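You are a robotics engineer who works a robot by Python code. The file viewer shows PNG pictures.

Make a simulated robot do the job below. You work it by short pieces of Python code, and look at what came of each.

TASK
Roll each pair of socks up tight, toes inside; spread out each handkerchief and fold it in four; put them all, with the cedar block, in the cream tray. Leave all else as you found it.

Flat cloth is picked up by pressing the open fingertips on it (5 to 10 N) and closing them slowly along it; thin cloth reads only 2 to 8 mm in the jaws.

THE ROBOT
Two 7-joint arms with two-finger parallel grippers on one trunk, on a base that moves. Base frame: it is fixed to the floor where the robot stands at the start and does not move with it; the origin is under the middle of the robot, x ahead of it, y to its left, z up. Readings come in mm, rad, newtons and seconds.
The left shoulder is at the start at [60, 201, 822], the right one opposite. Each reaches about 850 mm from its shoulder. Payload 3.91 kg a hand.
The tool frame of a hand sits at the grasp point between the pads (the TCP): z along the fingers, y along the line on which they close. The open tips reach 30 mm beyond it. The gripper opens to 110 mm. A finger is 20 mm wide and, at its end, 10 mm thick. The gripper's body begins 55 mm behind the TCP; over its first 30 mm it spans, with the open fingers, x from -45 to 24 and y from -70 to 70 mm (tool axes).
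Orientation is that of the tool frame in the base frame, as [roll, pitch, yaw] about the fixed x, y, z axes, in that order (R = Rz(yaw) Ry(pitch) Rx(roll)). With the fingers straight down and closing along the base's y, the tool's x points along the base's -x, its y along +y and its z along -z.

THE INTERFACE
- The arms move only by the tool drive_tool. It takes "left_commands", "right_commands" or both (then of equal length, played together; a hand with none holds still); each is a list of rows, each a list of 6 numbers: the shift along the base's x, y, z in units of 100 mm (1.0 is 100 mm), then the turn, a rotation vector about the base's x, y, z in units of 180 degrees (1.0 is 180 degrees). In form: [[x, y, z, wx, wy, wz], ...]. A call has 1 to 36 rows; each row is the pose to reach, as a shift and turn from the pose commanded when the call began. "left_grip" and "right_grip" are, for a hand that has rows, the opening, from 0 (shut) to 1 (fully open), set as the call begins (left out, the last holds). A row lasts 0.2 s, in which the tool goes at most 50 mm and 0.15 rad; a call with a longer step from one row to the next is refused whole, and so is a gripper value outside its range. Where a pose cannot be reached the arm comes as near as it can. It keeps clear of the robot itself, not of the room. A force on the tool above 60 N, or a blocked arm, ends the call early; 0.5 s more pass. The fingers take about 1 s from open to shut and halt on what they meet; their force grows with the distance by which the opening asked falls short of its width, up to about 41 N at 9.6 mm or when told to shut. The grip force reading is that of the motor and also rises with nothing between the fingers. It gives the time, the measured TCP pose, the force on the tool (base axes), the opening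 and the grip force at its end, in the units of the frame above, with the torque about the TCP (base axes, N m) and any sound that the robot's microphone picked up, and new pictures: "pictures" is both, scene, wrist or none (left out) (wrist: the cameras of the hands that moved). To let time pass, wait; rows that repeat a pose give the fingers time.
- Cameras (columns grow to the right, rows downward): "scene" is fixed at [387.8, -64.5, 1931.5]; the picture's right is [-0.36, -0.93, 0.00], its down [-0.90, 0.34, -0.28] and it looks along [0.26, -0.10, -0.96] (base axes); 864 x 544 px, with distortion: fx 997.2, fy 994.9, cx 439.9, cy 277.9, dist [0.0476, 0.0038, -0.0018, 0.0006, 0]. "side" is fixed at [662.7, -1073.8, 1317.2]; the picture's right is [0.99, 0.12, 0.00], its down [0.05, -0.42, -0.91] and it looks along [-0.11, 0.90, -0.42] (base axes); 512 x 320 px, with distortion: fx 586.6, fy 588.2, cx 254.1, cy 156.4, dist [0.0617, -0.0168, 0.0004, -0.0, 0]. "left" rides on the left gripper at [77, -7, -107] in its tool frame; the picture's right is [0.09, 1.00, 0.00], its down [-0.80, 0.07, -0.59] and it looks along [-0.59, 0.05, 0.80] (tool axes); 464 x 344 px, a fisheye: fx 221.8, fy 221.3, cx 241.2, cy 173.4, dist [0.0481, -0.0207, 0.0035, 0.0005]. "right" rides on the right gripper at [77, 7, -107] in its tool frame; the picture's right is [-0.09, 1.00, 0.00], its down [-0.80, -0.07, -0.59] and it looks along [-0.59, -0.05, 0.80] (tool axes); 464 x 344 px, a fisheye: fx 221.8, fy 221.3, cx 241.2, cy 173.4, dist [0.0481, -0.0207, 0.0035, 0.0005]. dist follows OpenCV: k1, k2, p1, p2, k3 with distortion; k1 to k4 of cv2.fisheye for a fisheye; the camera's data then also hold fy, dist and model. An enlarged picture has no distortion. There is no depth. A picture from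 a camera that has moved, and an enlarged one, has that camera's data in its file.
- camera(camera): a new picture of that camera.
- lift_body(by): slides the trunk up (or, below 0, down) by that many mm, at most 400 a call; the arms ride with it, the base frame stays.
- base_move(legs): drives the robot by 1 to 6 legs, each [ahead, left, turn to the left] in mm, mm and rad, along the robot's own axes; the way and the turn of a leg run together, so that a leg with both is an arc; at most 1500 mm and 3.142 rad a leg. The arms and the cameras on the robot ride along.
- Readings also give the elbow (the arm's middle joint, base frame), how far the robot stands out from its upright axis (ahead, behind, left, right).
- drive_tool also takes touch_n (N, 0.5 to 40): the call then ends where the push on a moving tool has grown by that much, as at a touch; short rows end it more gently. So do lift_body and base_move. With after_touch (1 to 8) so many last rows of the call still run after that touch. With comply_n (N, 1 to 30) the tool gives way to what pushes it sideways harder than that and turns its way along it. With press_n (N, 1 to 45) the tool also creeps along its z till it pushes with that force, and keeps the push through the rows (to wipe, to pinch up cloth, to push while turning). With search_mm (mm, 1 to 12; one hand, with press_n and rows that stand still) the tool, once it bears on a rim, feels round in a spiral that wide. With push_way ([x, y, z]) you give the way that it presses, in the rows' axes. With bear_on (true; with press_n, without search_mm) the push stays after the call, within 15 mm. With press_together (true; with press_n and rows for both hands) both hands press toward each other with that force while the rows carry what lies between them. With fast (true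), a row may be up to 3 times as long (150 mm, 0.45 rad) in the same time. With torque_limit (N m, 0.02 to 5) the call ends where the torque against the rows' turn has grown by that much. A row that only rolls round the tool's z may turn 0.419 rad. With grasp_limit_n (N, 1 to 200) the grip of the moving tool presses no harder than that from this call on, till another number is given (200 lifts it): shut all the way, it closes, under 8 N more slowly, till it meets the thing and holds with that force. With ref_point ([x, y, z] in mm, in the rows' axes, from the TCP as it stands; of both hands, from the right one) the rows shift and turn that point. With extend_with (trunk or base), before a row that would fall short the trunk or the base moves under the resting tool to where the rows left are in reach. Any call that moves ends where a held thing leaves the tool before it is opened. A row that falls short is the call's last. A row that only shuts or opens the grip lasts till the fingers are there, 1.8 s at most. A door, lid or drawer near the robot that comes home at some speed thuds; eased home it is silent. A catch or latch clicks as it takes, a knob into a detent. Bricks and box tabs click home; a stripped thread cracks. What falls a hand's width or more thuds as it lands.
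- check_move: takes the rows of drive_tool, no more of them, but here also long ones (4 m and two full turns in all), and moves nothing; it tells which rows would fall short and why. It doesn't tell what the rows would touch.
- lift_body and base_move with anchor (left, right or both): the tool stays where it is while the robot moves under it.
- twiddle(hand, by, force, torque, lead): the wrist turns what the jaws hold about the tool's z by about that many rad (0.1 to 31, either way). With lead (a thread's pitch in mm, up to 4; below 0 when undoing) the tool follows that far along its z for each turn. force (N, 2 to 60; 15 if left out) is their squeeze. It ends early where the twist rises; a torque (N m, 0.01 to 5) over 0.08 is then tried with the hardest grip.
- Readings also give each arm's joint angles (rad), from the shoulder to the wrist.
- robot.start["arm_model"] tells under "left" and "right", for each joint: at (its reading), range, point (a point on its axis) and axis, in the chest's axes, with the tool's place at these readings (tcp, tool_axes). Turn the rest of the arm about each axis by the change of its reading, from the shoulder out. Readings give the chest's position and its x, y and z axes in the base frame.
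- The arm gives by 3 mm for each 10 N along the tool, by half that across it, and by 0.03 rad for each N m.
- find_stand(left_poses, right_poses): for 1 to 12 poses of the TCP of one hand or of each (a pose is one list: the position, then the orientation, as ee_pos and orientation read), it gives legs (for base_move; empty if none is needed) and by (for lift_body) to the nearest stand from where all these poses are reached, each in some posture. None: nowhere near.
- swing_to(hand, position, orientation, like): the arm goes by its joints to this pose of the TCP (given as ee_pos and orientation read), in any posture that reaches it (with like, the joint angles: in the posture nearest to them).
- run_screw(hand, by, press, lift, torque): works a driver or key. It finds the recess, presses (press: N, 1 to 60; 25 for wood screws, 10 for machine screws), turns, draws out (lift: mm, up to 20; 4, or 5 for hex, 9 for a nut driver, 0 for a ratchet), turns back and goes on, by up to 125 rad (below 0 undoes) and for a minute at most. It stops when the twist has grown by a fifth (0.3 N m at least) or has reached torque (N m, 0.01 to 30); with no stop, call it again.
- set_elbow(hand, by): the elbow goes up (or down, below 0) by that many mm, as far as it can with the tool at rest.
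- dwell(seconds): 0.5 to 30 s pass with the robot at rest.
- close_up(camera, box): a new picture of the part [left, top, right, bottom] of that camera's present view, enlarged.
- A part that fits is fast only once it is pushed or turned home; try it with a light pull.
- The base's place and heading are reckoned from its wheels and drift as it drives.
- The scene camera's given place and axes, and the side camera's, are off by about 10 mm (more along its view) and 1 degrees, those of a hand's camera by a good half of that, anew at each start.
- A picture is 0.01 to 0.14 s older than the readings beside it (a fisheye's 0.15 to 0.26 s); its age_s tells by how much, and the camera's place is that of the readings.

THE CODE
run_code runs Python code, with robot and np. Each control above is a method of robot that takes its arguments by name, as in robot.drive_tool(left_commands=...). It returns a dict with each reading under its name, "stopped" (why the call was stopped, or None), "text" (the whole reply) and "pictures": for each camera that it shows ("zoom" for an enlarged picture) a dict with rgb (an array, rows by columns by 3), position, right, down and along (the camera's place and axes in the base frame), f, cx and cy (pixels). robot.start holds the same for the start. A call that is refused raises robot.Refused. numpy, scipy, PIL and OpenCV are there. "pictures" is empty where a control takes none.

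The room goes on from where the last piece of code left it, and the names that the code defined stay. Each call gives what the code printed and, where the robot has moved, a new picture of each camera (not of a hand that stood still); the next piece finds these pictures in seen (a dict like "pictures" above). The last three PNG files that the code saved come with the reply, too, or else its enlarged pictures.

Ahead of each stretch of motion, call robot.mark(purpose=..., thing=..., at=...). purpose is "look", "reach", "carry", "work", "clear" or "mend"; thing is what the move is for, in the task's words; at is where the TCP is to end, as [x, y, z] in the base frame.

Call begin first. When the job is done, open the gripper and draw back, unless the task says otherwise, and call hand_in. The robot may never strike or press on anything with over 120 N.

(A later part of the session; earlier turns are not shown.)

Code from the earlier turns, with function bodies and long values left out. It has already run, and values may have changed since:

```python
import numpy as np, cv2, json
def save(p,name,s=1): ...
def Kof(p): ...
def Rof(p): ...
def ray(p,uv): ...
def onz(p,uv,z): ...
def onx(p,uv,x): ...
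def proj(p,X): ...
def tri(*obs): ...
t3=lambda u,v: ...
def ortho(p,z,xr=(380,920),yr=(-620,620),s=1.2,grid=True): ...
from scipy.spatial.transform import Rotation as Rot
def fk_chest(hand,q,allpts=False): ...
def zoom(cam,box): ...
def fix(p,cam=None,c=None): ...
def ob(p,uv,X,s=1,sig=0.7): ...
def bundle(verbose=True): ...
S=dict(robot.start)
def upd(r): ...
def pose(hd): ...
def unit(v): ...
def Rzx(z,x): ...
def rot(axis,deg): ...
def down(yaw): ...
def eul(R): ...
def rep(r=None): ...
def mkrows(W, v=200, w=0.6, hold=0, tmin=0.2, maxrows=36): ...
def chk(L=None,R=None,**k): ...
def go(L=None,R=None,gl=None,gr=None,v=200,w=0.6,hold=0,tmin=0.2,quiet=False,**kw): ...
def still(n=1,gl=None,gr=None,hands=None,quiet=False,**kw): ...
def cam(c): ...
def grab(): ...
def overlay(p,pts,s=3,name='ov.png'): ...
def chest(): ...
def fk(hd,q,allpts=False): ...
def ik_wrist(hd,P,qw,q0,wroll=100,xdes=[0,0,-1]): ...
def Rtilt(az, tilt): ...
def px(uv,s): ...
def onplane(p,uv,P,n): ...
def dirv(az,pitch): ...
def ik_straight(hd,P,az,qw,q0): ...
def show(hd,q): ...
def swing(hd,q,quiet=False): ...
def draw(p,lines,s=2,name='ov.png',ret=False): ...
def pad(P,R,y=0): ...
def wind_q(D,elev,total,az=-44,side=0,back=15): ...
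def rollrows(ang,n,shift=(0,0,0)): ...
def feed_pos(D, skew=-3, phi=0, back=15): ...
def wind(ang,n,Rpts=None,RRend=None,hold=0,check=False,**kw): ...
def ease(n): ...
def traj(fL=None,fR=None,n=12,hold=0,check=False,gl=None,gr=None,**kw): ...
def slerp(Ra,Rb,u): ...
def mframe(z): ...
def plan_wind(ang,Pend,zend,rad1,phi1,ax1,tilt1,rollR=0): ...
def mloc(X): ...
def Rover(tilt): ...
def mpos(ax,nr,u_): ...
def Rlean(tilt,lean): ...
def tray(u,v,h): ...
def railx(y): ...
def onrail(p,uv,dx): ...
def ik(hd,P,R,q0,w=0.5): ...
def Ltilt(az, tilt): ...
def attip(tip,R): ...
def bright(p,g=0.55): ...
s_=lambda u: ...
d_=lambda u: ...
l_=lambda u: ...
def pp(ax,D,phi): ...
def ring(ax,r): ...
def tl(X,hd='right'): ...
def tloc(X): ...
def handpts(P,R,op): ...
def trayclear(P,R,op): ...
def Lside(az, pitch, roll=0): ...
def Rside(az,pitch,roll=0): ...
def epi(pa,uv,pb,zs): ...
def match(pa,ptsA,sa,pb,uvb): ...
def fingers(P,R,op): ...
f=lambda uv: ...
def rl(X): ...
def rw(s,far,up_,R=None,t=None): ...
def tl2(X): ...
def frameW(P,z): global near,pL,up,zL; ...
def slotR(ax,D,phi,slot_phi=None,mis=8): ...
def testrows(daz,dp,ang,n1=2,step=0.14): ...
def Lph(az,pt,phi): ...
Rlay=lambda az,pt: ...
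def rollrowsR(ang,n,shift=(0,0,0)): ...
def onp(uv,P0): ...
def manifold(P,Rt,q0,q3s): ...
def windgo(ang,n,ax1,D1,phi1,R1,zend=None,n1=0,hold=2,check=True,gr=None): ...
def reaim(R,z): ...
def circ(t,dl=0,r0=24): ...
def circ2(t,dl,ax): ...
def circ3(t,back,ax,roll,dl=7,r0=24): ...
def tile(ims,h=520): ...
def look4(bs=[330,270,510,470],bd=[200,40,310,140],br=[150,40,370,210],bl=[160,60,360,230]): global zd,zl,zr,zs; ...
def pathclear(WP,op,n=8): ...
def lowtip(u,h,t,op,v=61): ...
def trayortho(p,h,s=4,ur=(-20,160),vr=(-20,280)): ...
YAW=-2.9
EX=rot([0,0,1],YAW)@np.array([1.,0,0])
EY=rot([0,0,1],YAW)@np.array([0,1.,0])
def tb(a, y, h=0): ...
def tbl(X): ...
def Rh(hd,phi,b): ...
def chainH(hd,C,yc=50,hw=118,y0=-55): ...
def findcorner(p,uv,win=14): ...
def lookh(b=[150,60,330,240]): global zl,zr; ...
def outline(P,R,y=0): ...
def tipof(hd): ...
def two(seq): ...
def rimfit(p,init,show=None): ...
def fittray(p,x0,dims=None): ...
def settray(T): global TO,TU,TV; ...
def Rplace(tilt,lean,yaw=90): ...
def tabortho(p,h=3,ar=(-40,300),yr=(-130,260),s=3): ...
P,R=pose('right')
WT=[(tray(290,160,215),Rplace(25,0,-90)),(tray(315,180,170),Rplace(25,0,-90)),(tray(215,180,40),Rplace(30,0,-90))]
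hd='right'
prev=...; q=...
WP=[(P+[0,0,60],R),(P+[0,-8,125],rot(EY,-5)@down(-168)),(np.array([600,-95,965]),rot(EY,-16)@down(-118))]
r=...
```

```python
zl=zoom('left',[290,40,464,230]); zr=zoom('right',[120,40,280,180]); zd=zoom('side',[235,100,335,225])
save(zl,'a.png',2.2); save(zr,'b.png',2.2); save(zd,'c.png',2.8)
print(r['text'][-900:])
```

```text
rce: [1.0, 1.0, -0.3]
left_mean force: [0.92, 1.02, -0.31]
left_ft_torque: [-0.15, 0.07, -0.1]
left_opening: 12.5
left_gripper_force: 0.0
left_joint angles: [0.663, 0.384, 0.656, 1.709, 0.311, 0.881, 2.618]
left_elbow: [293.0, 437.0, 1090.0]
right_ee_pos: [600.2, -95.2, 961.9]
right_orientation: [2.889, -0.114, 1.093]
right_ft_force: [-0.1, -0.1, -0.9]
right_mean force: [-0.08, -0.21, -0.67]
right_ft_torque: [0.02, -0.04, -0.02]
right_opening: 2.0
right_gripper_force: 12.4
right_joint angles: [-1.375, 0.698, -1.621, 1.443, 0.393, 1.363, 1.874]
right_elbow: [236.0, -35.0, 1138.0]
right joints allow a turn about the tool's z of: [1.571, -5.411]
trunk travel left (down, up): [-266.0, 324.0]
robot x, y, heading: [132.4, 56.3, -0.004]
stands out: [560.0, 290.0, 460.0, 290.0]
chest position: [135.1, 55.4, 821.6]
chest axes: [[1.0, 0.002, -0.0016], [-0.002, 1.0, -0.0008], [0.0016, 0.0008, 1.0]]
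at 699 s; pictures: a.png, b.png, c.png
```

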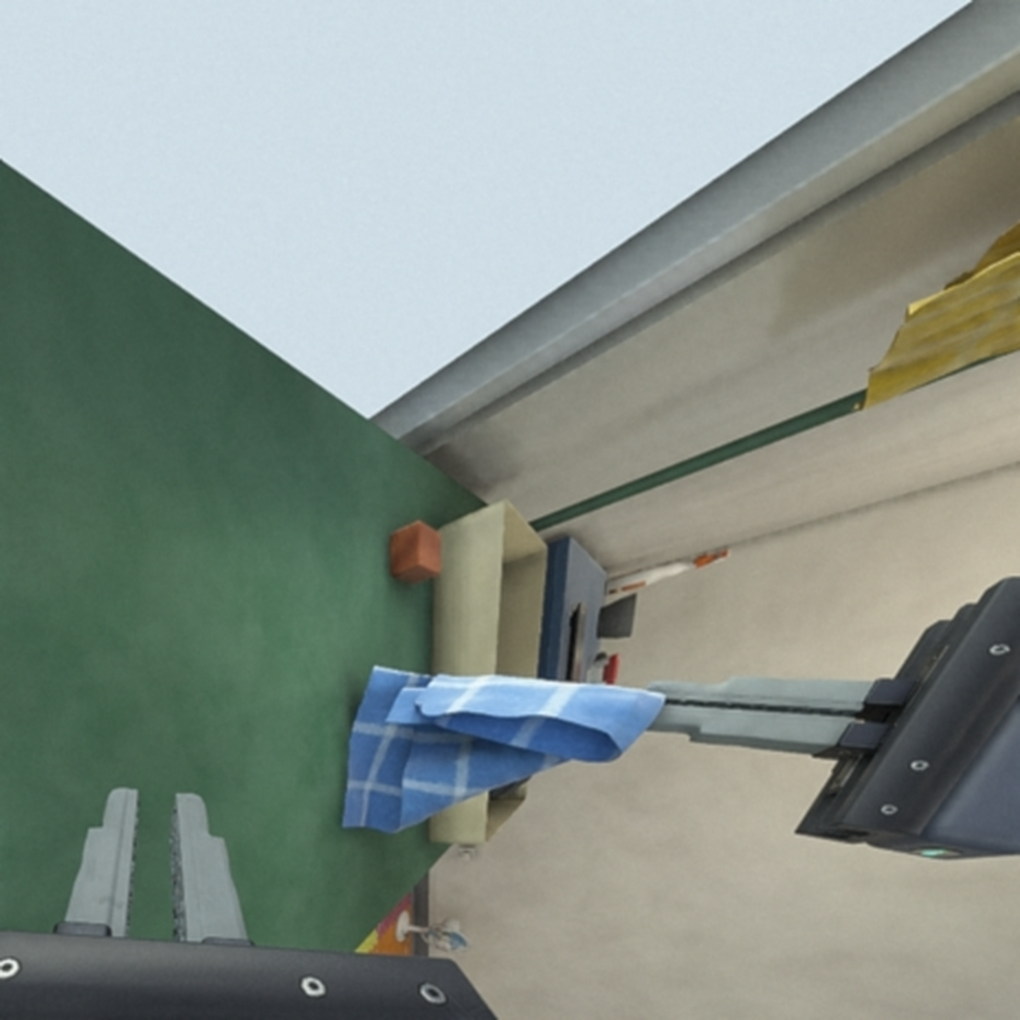

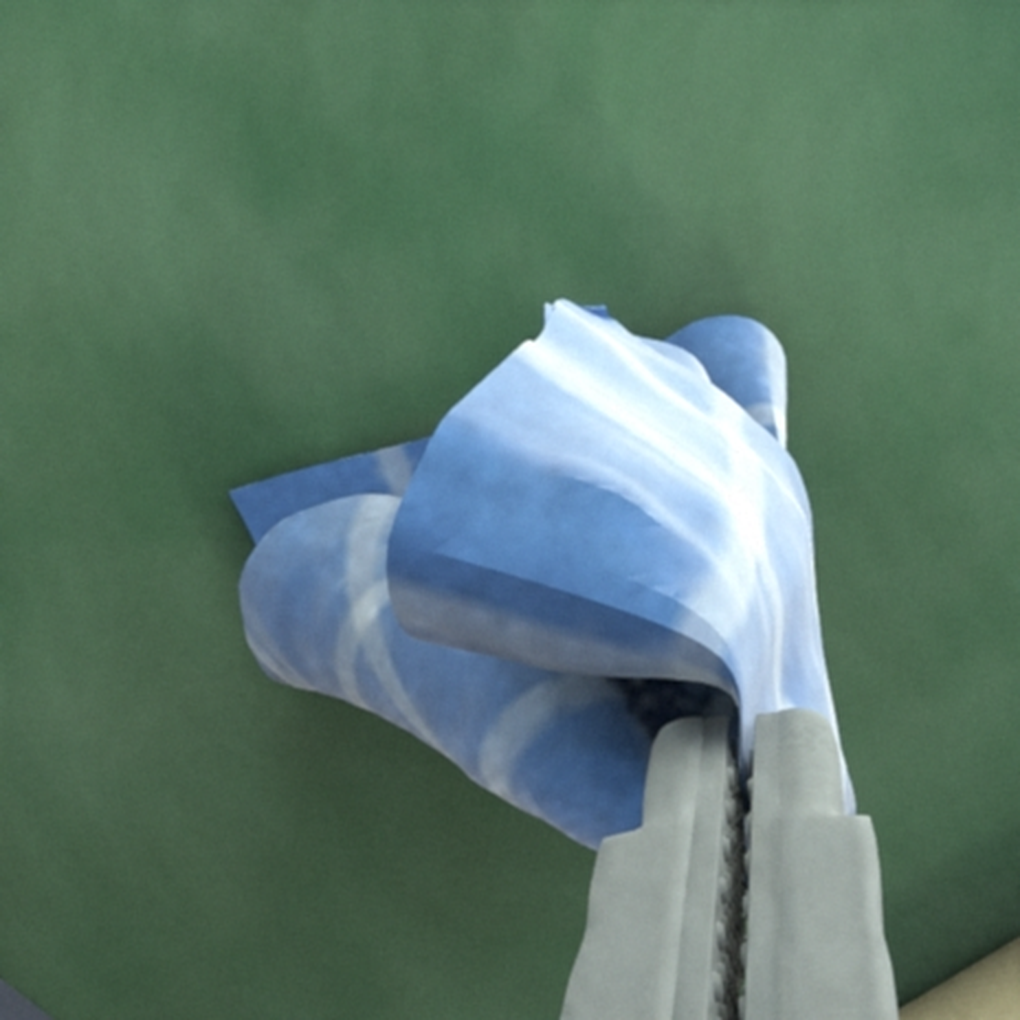

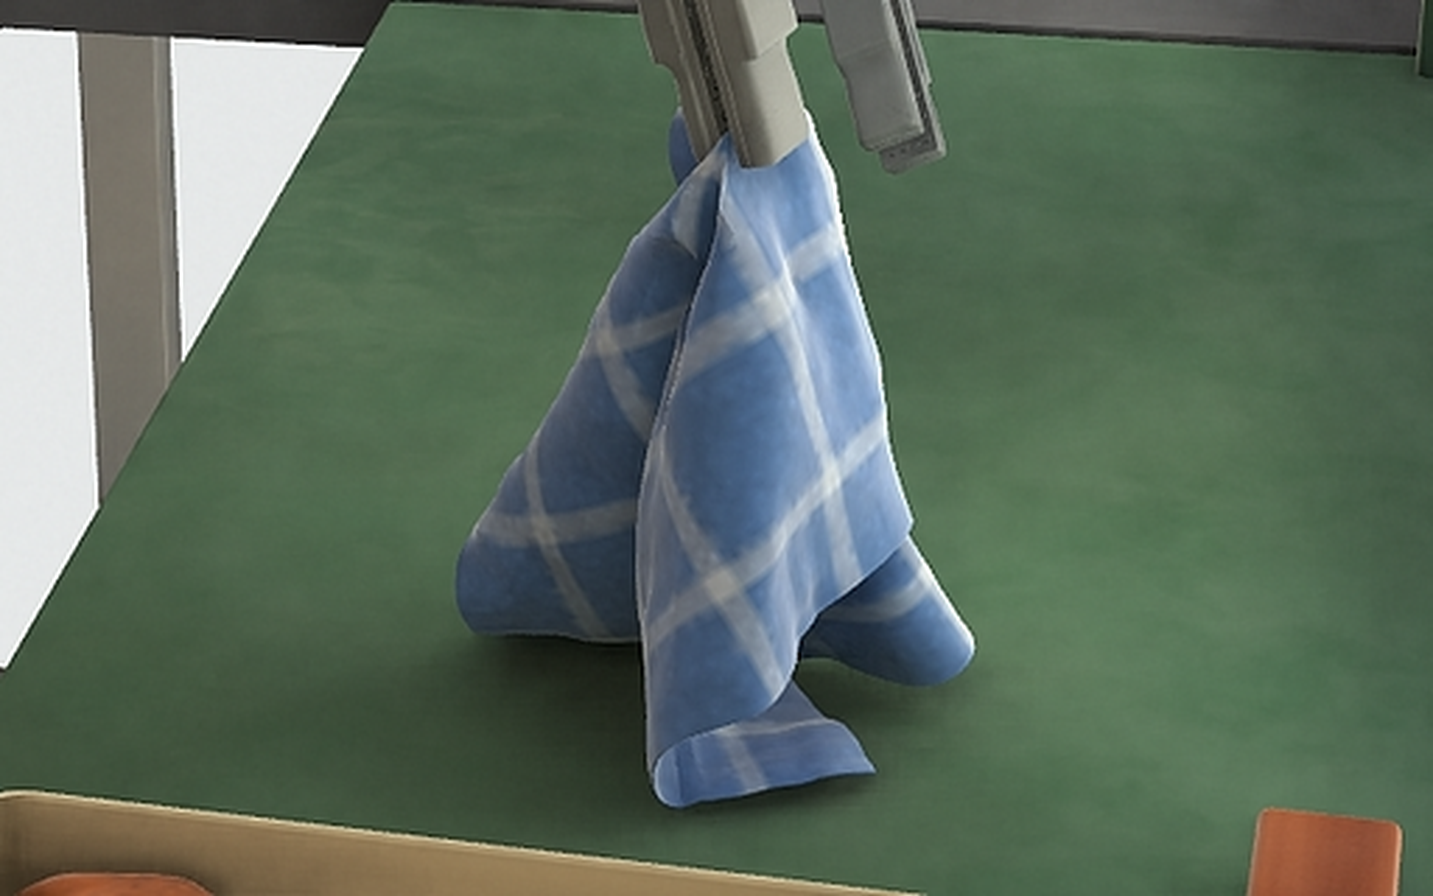

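```python
def T_(p,uv,s,h=2): return tbl(onz(fix(p),px(uv,s),767+h))
print('R cam: corner',T_(zr,(230,492),2.2),'hem',T_(zr,(420,440),2.2),T_(zr,(604,307),2.2),'lobe far',T_(zr,(740,320),2.2,8),'lobe near',T_(zr,(240,590),2.2,20))
print('side: corner',T_(zd,(875,772),2.8),'fold',T_(zd,(660,800),2.8),'hem',T_(zd,(840,722),2.8),T_(zd,(795,685),2.8),'lobe far',T_(zd,(950,680),2.8),'lobe near',T_(zd,(480,633),2.8))
print('L cam: corners',T_(zl,(343,826),2.2),T_(zl,(375,667),2.2))
print('tri B1',tri((fix(zr),px((230,492),2.2)),(fix(zl),px((343,826),2.2))),'tri c2',tri((fix(zr),px((604,307),2.2)),(fix(zl),px((375,667),2.2))))
print('A2',tri((fix(zr),px((555,301),2.2)),(fix(zl),px((418,703),2.2))))
print(tbl(tipof('right')))
```

```text
R cam: corner [139. -23.   2.] hem [182. -37.   2.] [236. -38.   2.] lobe far [262. -57.   8.] lobe near [129. -39.  20.]
side: corner [ 244. -111.    2.] fold [ 190. -134.    2.] hem [233. -85.   2.] [218. -67.   2.] lobe far [260. -57.   2.] lobe near [128. -50.   2.]
L cam: corners [139. -33.   2.] [ 268. -118.    2.]
tri B1 (array([547.6, -30. , 773.7]), [1.3, 1.3]) tri c2 (array([655.2, -48.4, 798.7]), [15.7, 15.7])
A2 (array([634.8, -40.1, 830.3]), [5.2, 5.2])
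[205. -85. 166.]
at 699 s; pictures: none, as the robot has not moved
```

```python
def Rd(yaw,tilt): return rot(EY,-tilt)@down(yaw+YAW)
WP=[attip(tb(235,-45,245),Rd(-80,26)),attip(tb(320,50,268),Rd(-25,34)),attip(tb(325,85,240),Rd(0,30)),attip(tb(280,90,195),Rd(0,22)),attip(tb(180,90,115),Rd(0,10)),attip(tb(90,90,58),Rd(0,8)),attip(tb(45,90,36),Rd(0,10))]
vv=[150,150,90,100,130,130,90]
r=chk(R=WP,v=vv,w=0.7)
PL,RL_=pose('left'); XL=handpts(PL,RL_,13)
print([round(np.linalg.norm(handpts(P,R,2)[:,None]-XL[None],axis=2).min()) for P,R in WP])
```

```text
39 rows: every row is in reach
[261, 201, 172, 129, 84, 74, 93]
at 699 s; pictures: scene, side
```

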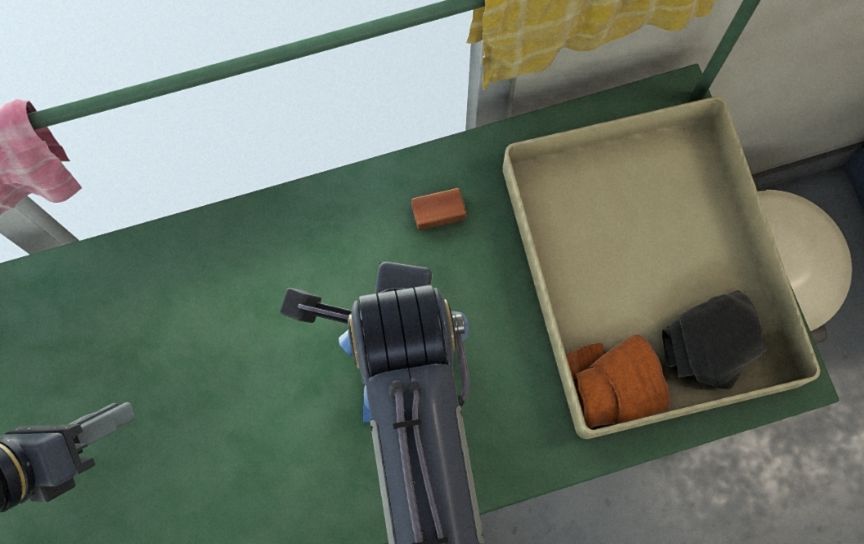

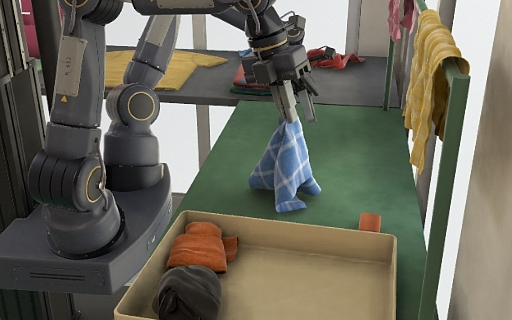

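```python
def Ld(yaw,out,fw=0): return rot(EY,-fw)@rot(EX,-out)@down(yaw+YAW)   # out: hand leans out to the left
Lr=attip(tb(265,285,105),Ld(90,15,10))
def spread_wp(hd,goal,n,k0=0,k1=None):
    P0,R0=pose(hd); rv=Rot.from_matrix(goal[1]@R0.T).as_rotvec(); k1=k1 or n; out=[]
    for k in range(1,n+1):
        u=np.clip((k-k0)/(k1-k0),0,1); out.append((P0+(goal[0]-P0)*u,Rot.from_rotvec(rv*u).as_matrix()@R0))
    return out
WL=spread_wp('left',Lr,7,0,2)
print(Lr[1].round(2))
r=chk(L=WL,R=WP,v=vv,w=0.7)
if 'every' in r['text']:
    robot.mark(purpose='mend',thing='blue handkerchief (trail it out on the table again)',at=WP[-1][0].tolist())
    r=go(L=WL,R=WP,gl=50,v=vv,w=0.7,hold=1); print(S['left_elbow'],S['right_elbow'])
    zd=zoom('side',[180,100,380,215]); save(zd,'b.png',2.6); zs=zoom('scene',[60,250,420,544]); save(zs,'c.png',1.5)
```

```text
[[-0.09 -0.98  0.15]
 [-0.96  0.05 -0.27]
 [ 0.25 -0.17 -0.95]]
40 rows: every row is in reach
t=708.5 stop=None
 L p=[682.0, 278.8, 900.4] z=[0.15, -0.27, -0.95] x=[-0.09, -0.96, 0.26] F=[0.9, 0.4, -0.1] open=49.8 gf=0.0 q=[0.37, 0.52, 0.7, 1.2, -0.44, 1.41, 1.76]
 R p=[451.8, 87.9, 833.0] z=[0.17, -0.01, -0.99] x=[-0.98, 0.05, -0.17] F=[0.2, 0.1, -0.5] open=2.0 gf=12.2 q=[-1.72, 0.62, -1.08, 1.87, 0.17, 1.06, 0.63]
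[348.1, 414.0, 1078.0] [165.0, -60.0, 1147.0]
at 709 s; pictures: scene, right, left, side, b.png, c.png
```

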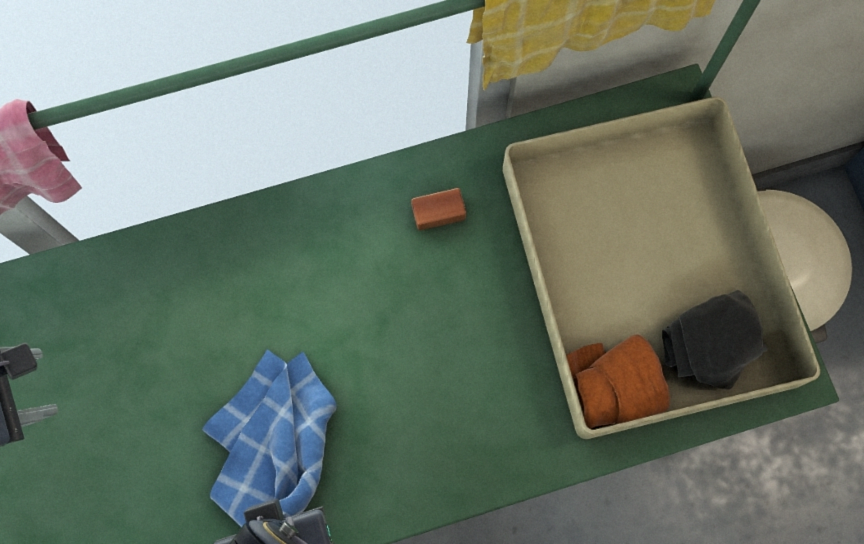

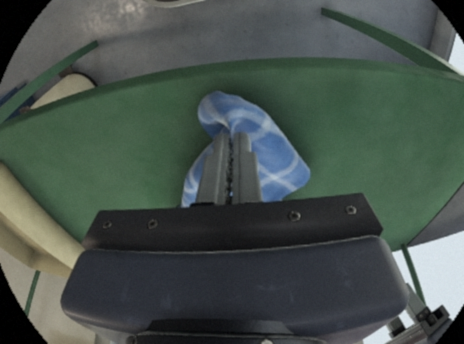

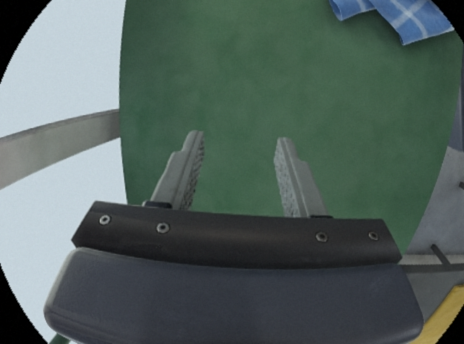

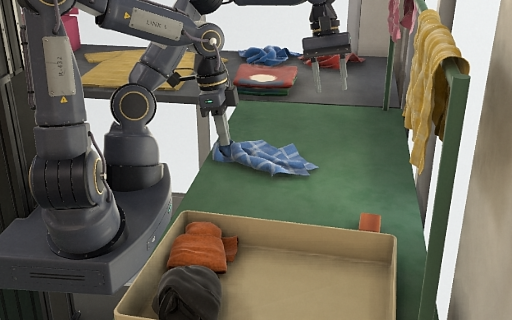

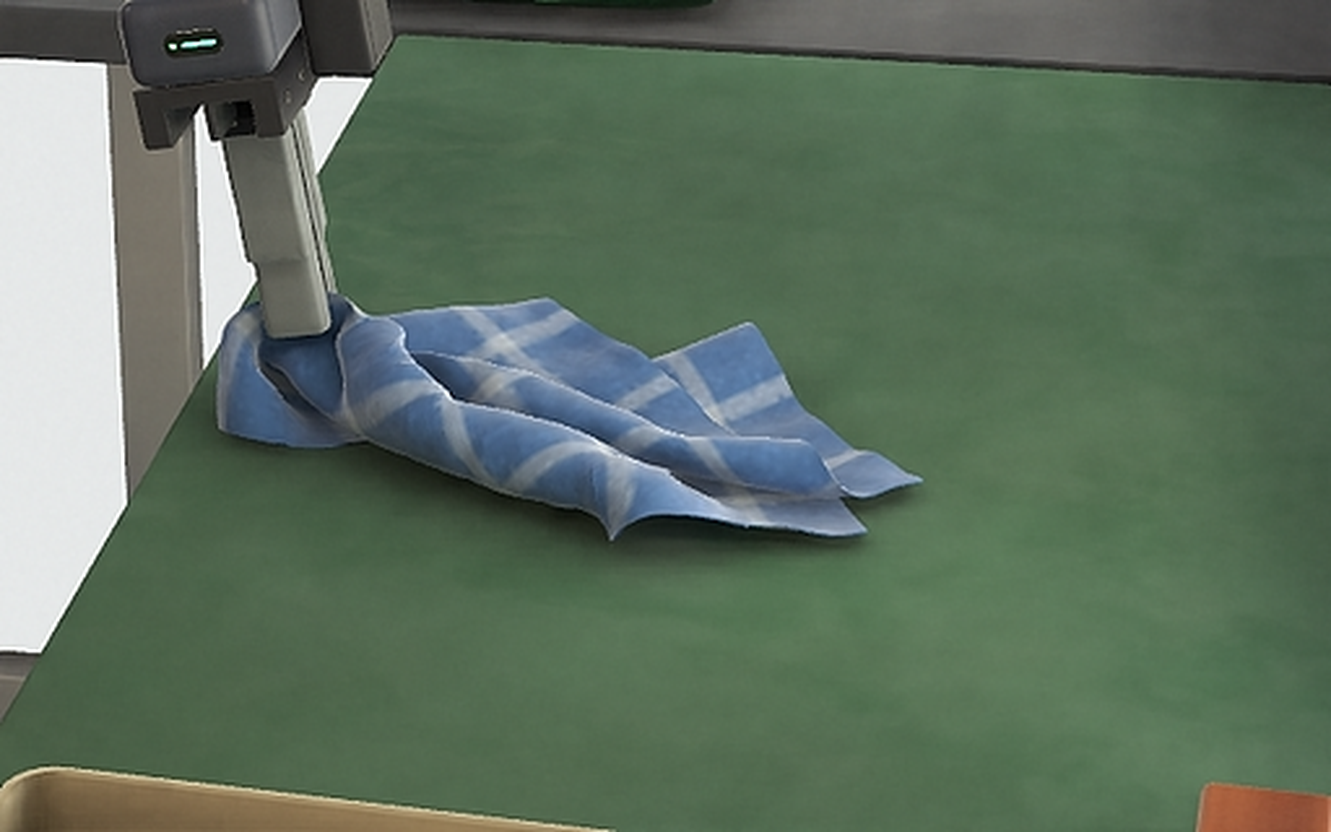

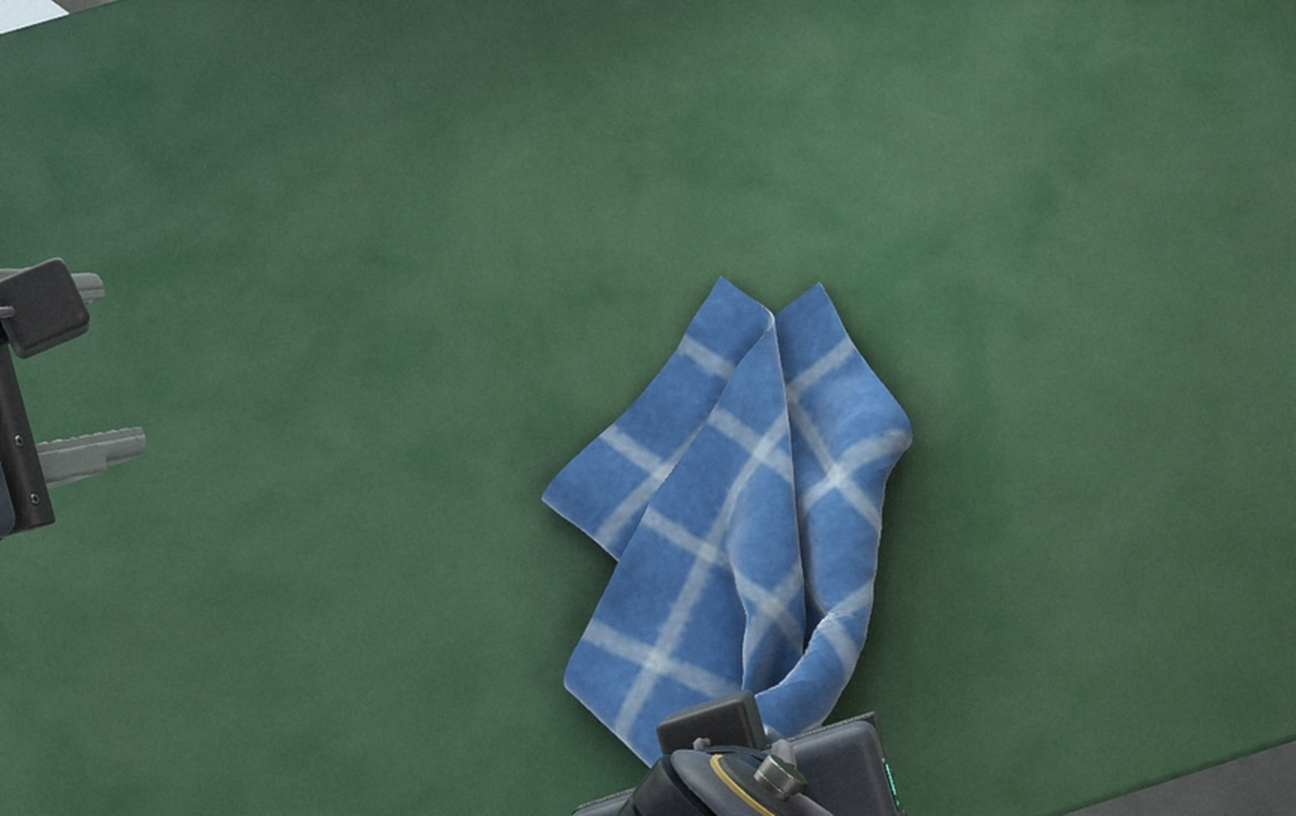

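```python
zs=zoom('scene',[185,335,355,535]); save(tabortho(zs,4,(30,290),(0,200),4.2),'a.png')
zd=zoom('side',[235,135,330,185]); save(zd,'b.png',2.6)
```

```text
at 709 s; pictures: a.png, b.png
```

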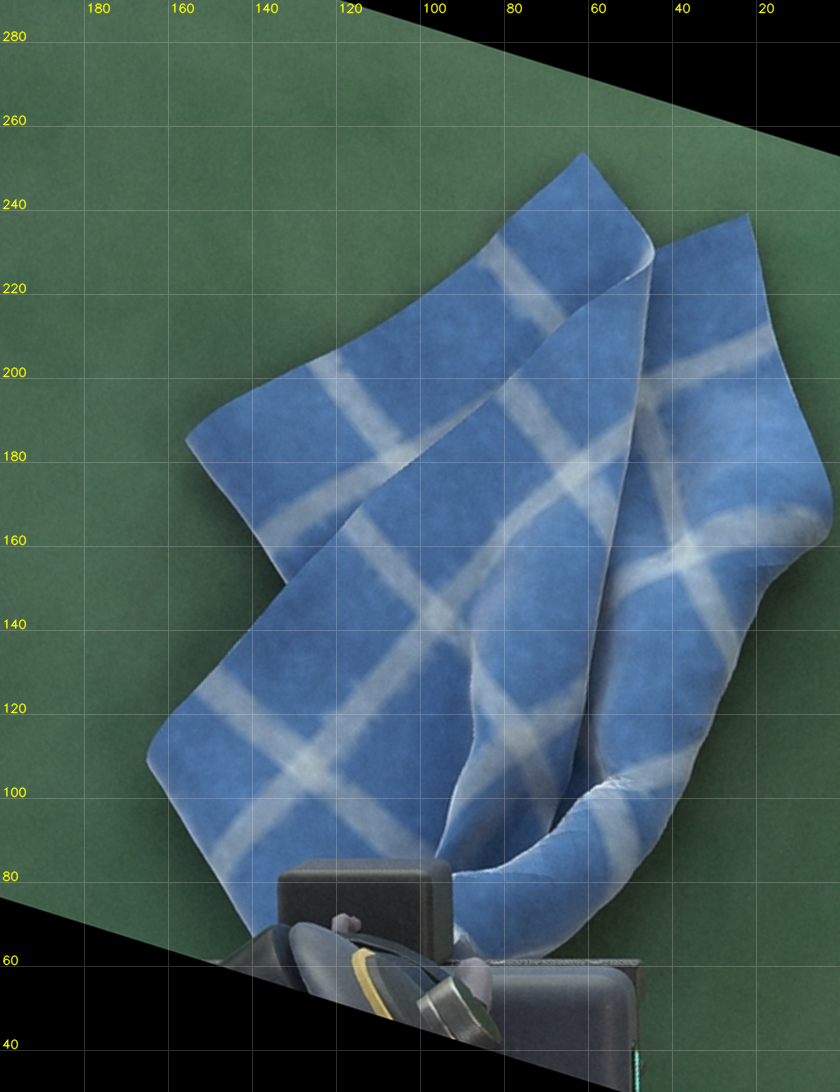

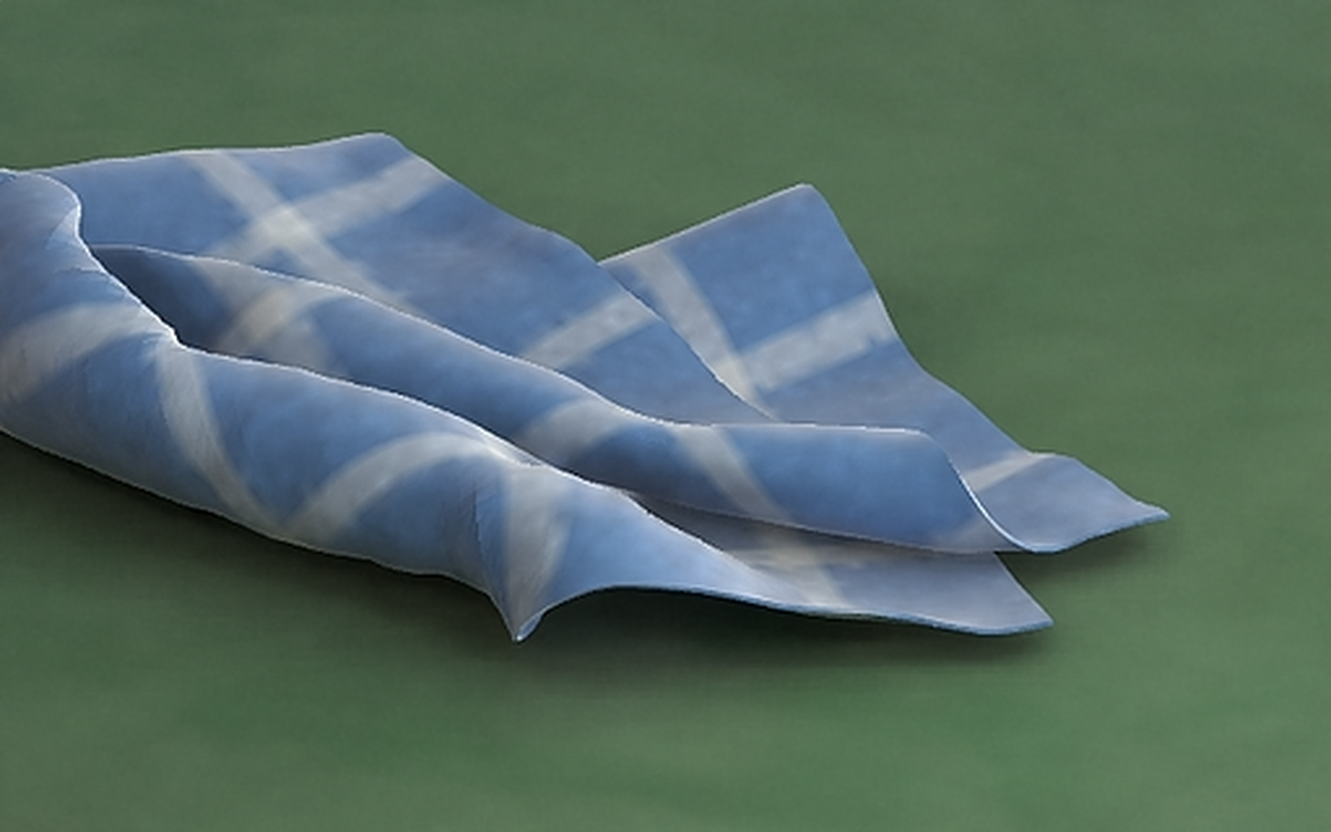

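```python
c1=np.array([254,62.]); hm=np.array([-0.59,0.81]); sd=np.array([-0.81,-0.59]); m=c1+20*hm+6.5*sd
RL1=Ld(36,0); PL1=tb(m[0],m[1],35.5)
t0=tbl(tipof('right'))
WR=[attip(tb(t0[0],t0[1]-5,85),Rd(5,10)),attip(tb(120,-40,120),rot(EX,8)@Rd(50,8)),attip(tb(200,-110,105),rot(EX,12)@Rd(100,5)),attip(tb(205,-115,100),rot(EX,12)@Rd(108,5))]
WL=[(pose('left')[0]+[0,-15,0],pose('left')[1]),(tb(255,190,125),Ld(62,8,5)),(tb(m[0],m[1]+5,75),RL1),(PL1,RL1)]
print([round(np.linalg.norm(handpts(*a,46)[:,None]-handpts(*b,46)[None],axis=2).min()) for a,b in zip(WL,WR)],[trayclear(*b,46)['left'] for b in WR])
vv=[100,170,150,60]
r=chk(L=WL,R=WR,v=vv,w=0.7)
if 'every' in r['text']:
    robot.mark(purpose='mend',thing='blue handkerchief (pinch its left corner)',at=PL1.tolist())
    r=still(1,gr=44,quiet=True)
    r=go(L=WL,R=WR,gl=46,v=vv,w=0.7); print(S['left_elbow'],S['right_elbow'])
    lookh([150,70,330,230]); zd=zoom('side',[235,125,340,190]); save(zd,'b.png',2.6)
```

```text
[158, 130, 75, 82] [np.float64(282.0), np.float64(191.0), np.float64(136.0), np.float64(126.0)]
23 rows: every row is in reach
t=715.4 stop=None
 L p=[648.7, 62.1, 803.3] z=[0.0, -0.0, -1.0] x=[-0.84, -0.54, -0.0] F=[1.2, 0.3, 0.0] open=45.5 gf=0.1 q=[-0.1, 0.88, 0.74, 1.25, -0.81, 1.48, 1.47]
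 R p=[604.0, -131.0, 895.9] z=[0.09, 0.21, -0.97] x=[0.25, -0.95, -0.18] F=[-0.4, 0.0, -0.3] open=43.6 gf=0.0 q=[-0.8, 0.35, -0.84, 1.5, 0.12, 1.31, -1.85]
[452.0, 306.0, 1035.0] [275.0, -177.0, 1149.0]
at 715 s; pictures: scene, right, left, side, a.png, b.png
```

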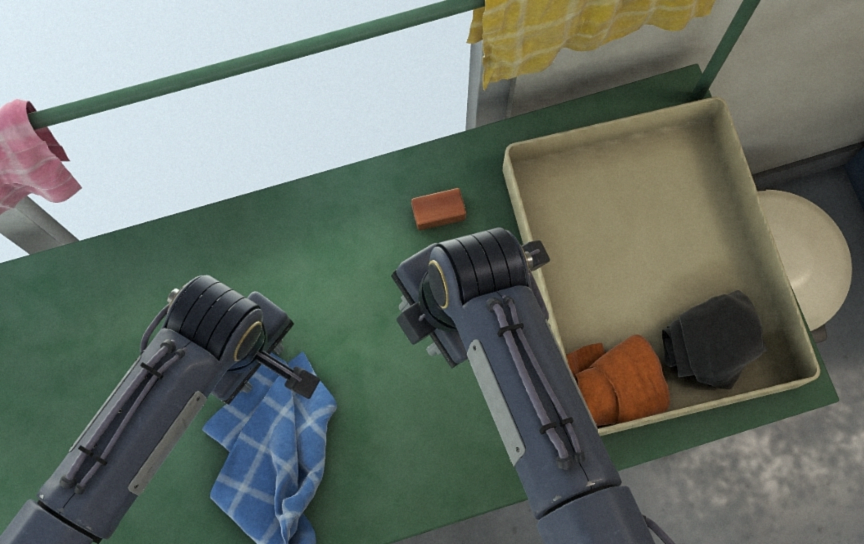

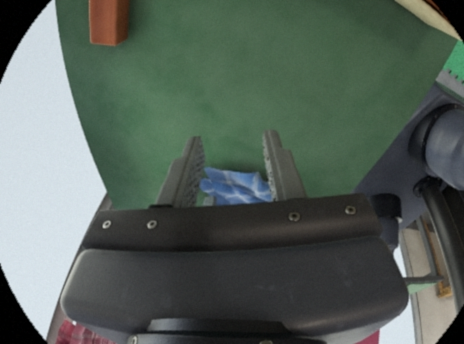

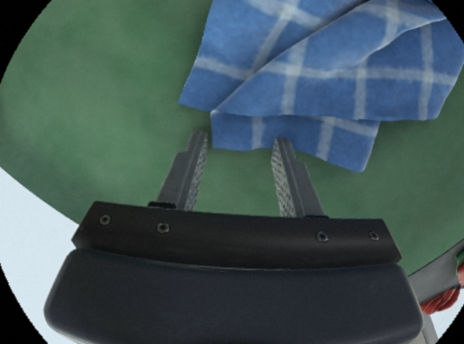

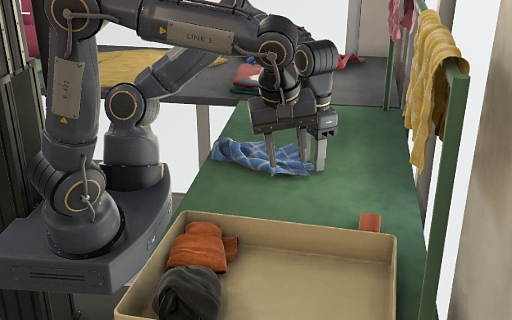

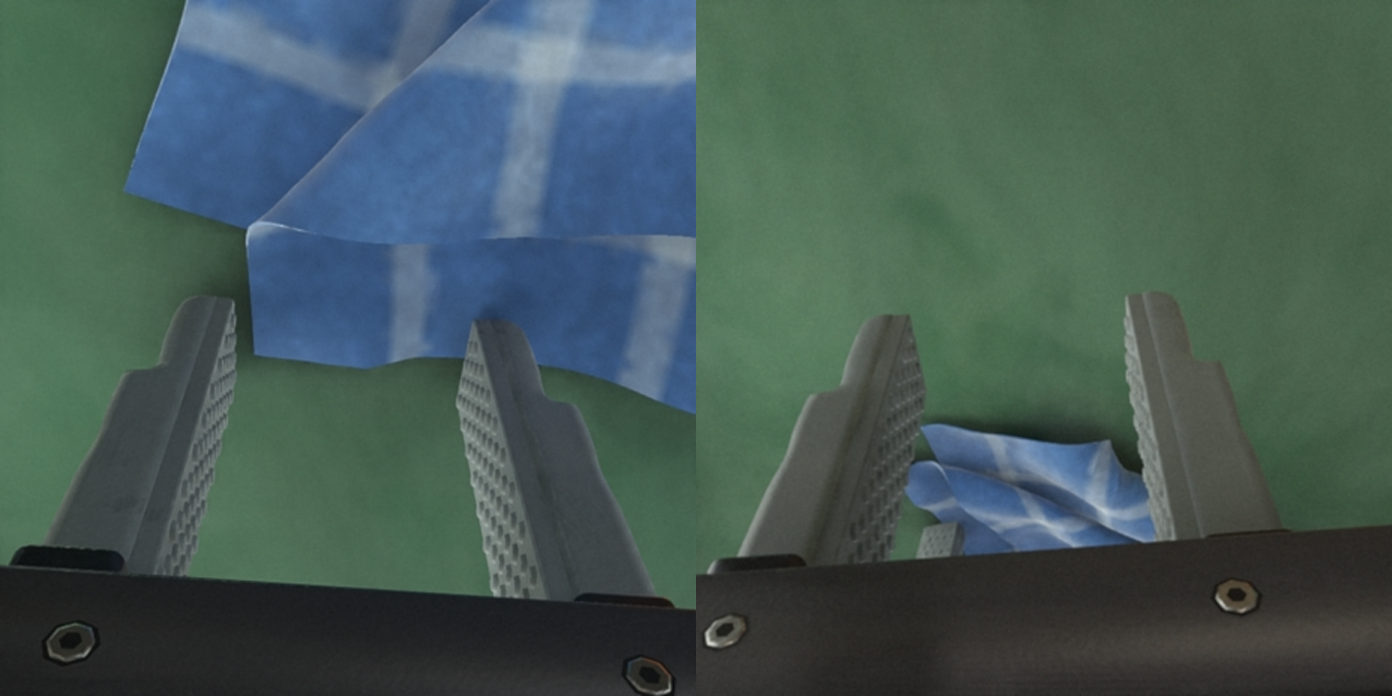

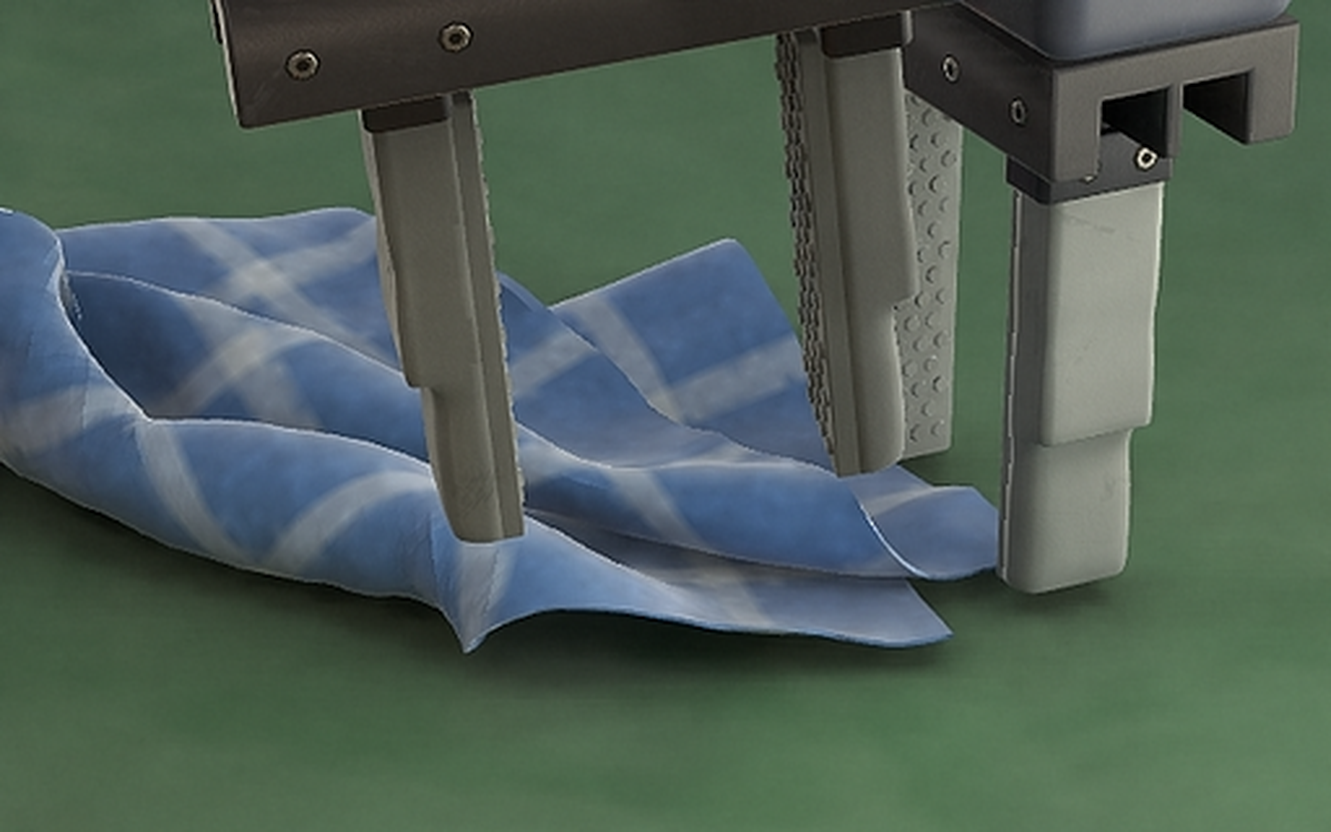

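```python
P,R=pose('left')
r=go(L=[(P+4*R[:,0]-[0,0,1],R)],v=20,quiet=True)
r=still(4,hands=['left'],press_n=6,quiet=True)
r=still(4,gl=0,press_n=6)
lookh([170,80,310,210]); zd=zoom('side',[265,135,340,190]); save(zd,'b.png',2.6)
```

```text
t=719.1 stop=None
 L p=[644.8, 59.7, 801.5] z=[-0.0, 0.0, -1.0] x=[-0.84, -0.54, 0.0] F=[0.2, 1.3, 6.2] open=2.0 gf=40.9 q=[-0.11, 0.88, 0.73, 1.26, -0.81, 1.48, 1.48]
 R p=[603.7, -131.0, 895.9] z=[0.09, 0.21, -0.97] x=[0.26, -0.95, -0.18] F=[0.0, 0.0, -0.3] open=43.6 gf=0.1 q=[-0.8, 0.35, -0.84, 1.5, 0.12, 1.31, -1.86]
at 719 s; pictures: scene, left, side, a.png, b.png
```

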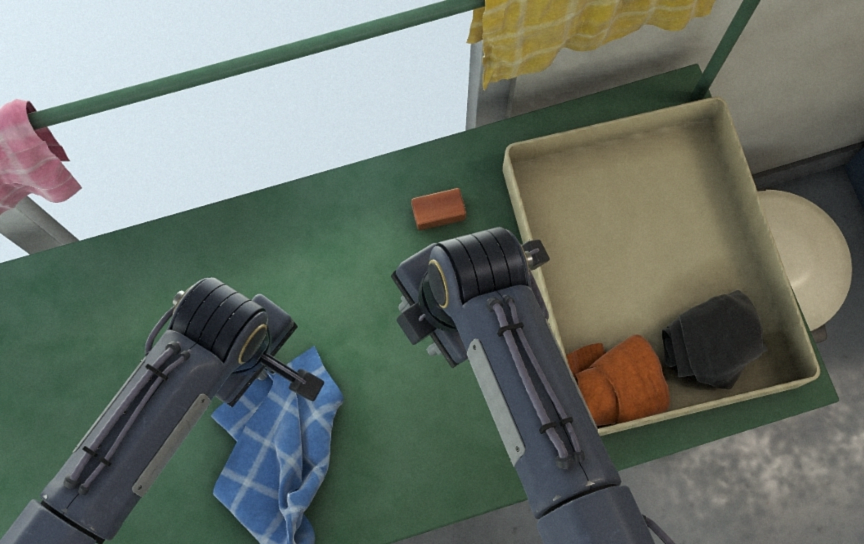

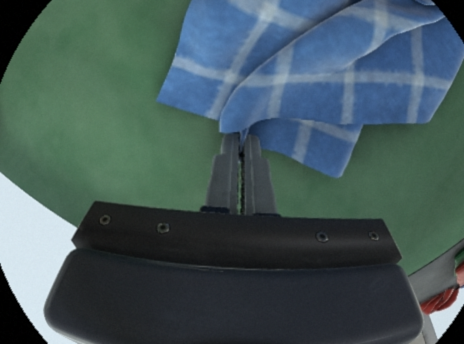

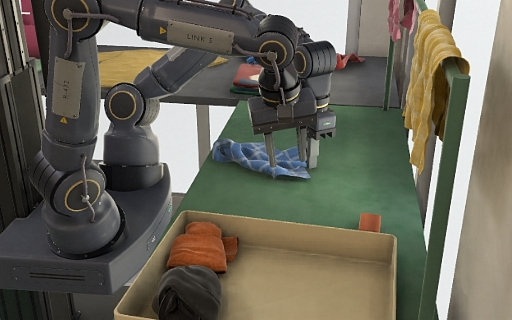

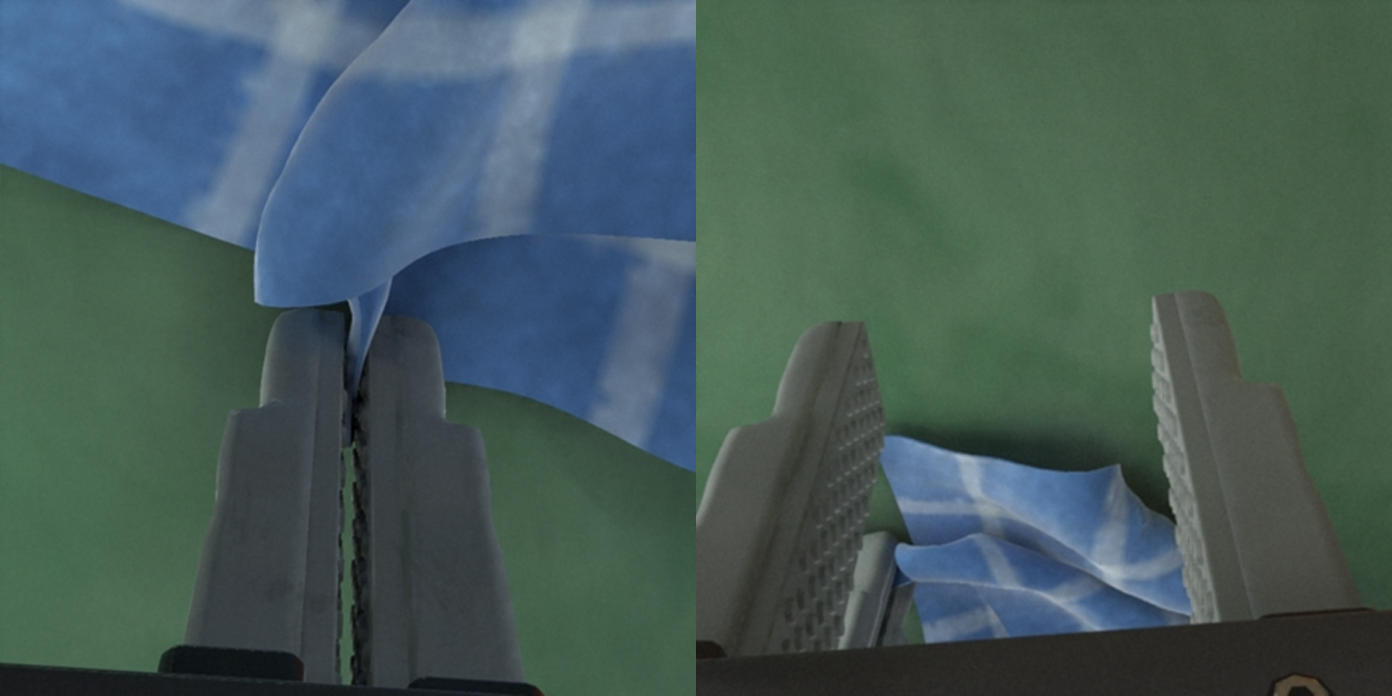

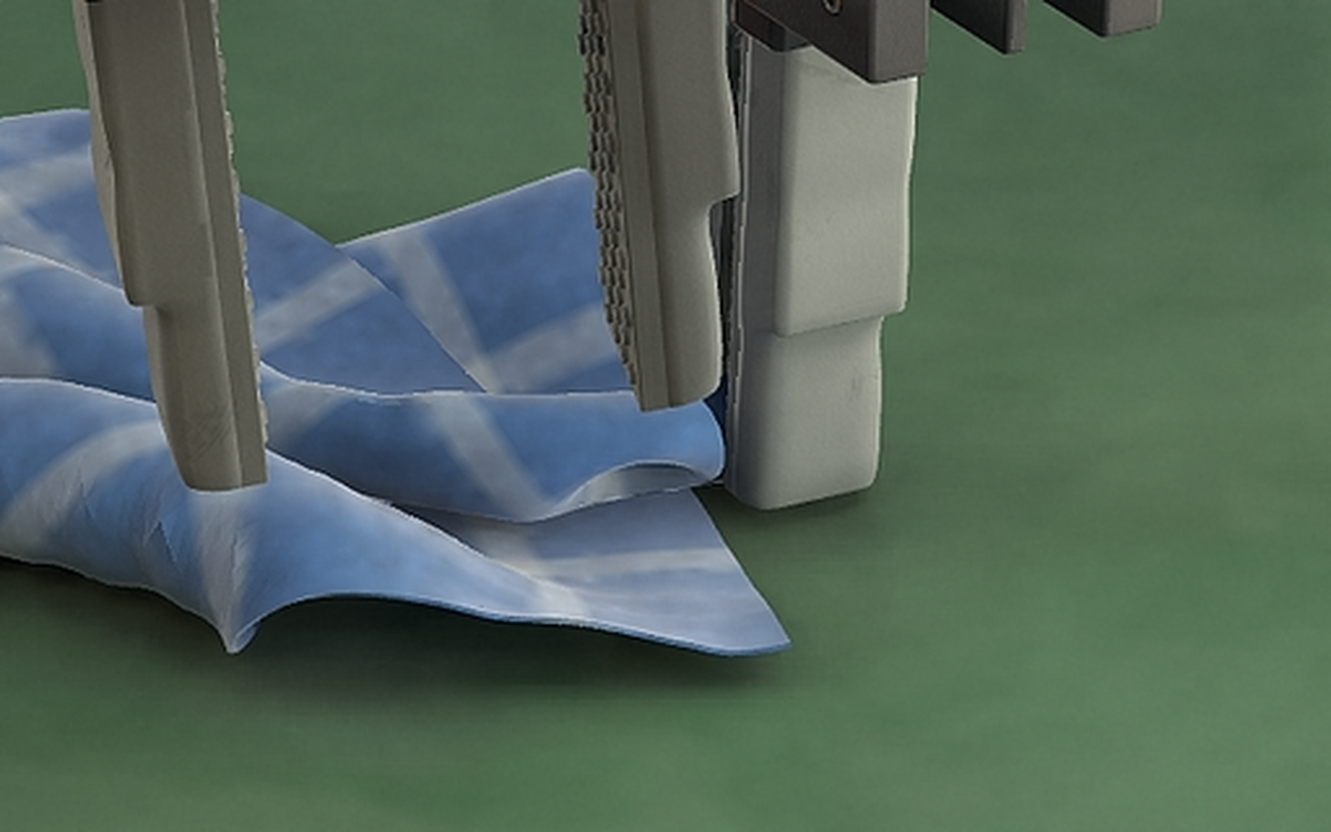

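```python
WL=[attip(tb(228,85,50),Ld(25,5)),attip(tb(222,145,92),Ld(-20,15)),attip(tb(238,195,78),Ld(-70,25))]
PR,RR_=pose('right')
WR=[(PR,RR_),attip(tb(215,-85,90),rot(EX,9)@Rd(108,3)),attip(tb(222,-45,70),rot(EX,5)@Rd(108,0))]
print([round(np.linalg.norm(handpts(*a,46)[:,None]-handpts(*b,46)[None],axis=2).min()) for a,b in zip(WL,WR)])
r=chk(L=WL,R=WR,v=90,w=0.7)
if 'every' in r['text']:
    robot.mark(purpose='mend',thing='blue handkerchief (open the hem out)',at=WL[-1][0].tolist())
    r=go(L=WL,R=WR,v=90,w=0.7,hold=1); print(S['left_elbow'],S['right_elbow'])
    lookh([130,50,350,230]); zd=zoom('side',[200,100,370,205]); save(zd,'b.png',2.6); zs=zoom('scene',[110,290,400,540]); save(zs,'c.png',1.5)
```

```text
[98, 125, 162]
18 rows: every row is in reach
t=724.1 stop=None
 L p=[657.1, 196.4, 870.2] z=[-0.03, -0.42, -0.91] x=[-0.3, 0.87, -0.4] F=[0.9, 0.1, 0.0] open=1.7 gf=41.3 q=[0.55, 0.87, 1.36, 1.27, -0.76, 1.58, -0.61]
 R p=[627.4, -59.5, 867.2] z=[0.01, 0.08, -1.0] x=[0.26, -0.96, -0.08] F=[-0.4, 0.2, -0.3] open=43.6 gf=0.0 q=[-0.84, 0.59, -0.8, 1.38, 0.15, 1.35, -1.74]
[414.0, 457.0, 981.0] [319.0, -111.0, 1134.0]
at 724 s; pictures: scene, right, left, side, a.png, b.png, c.png
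```

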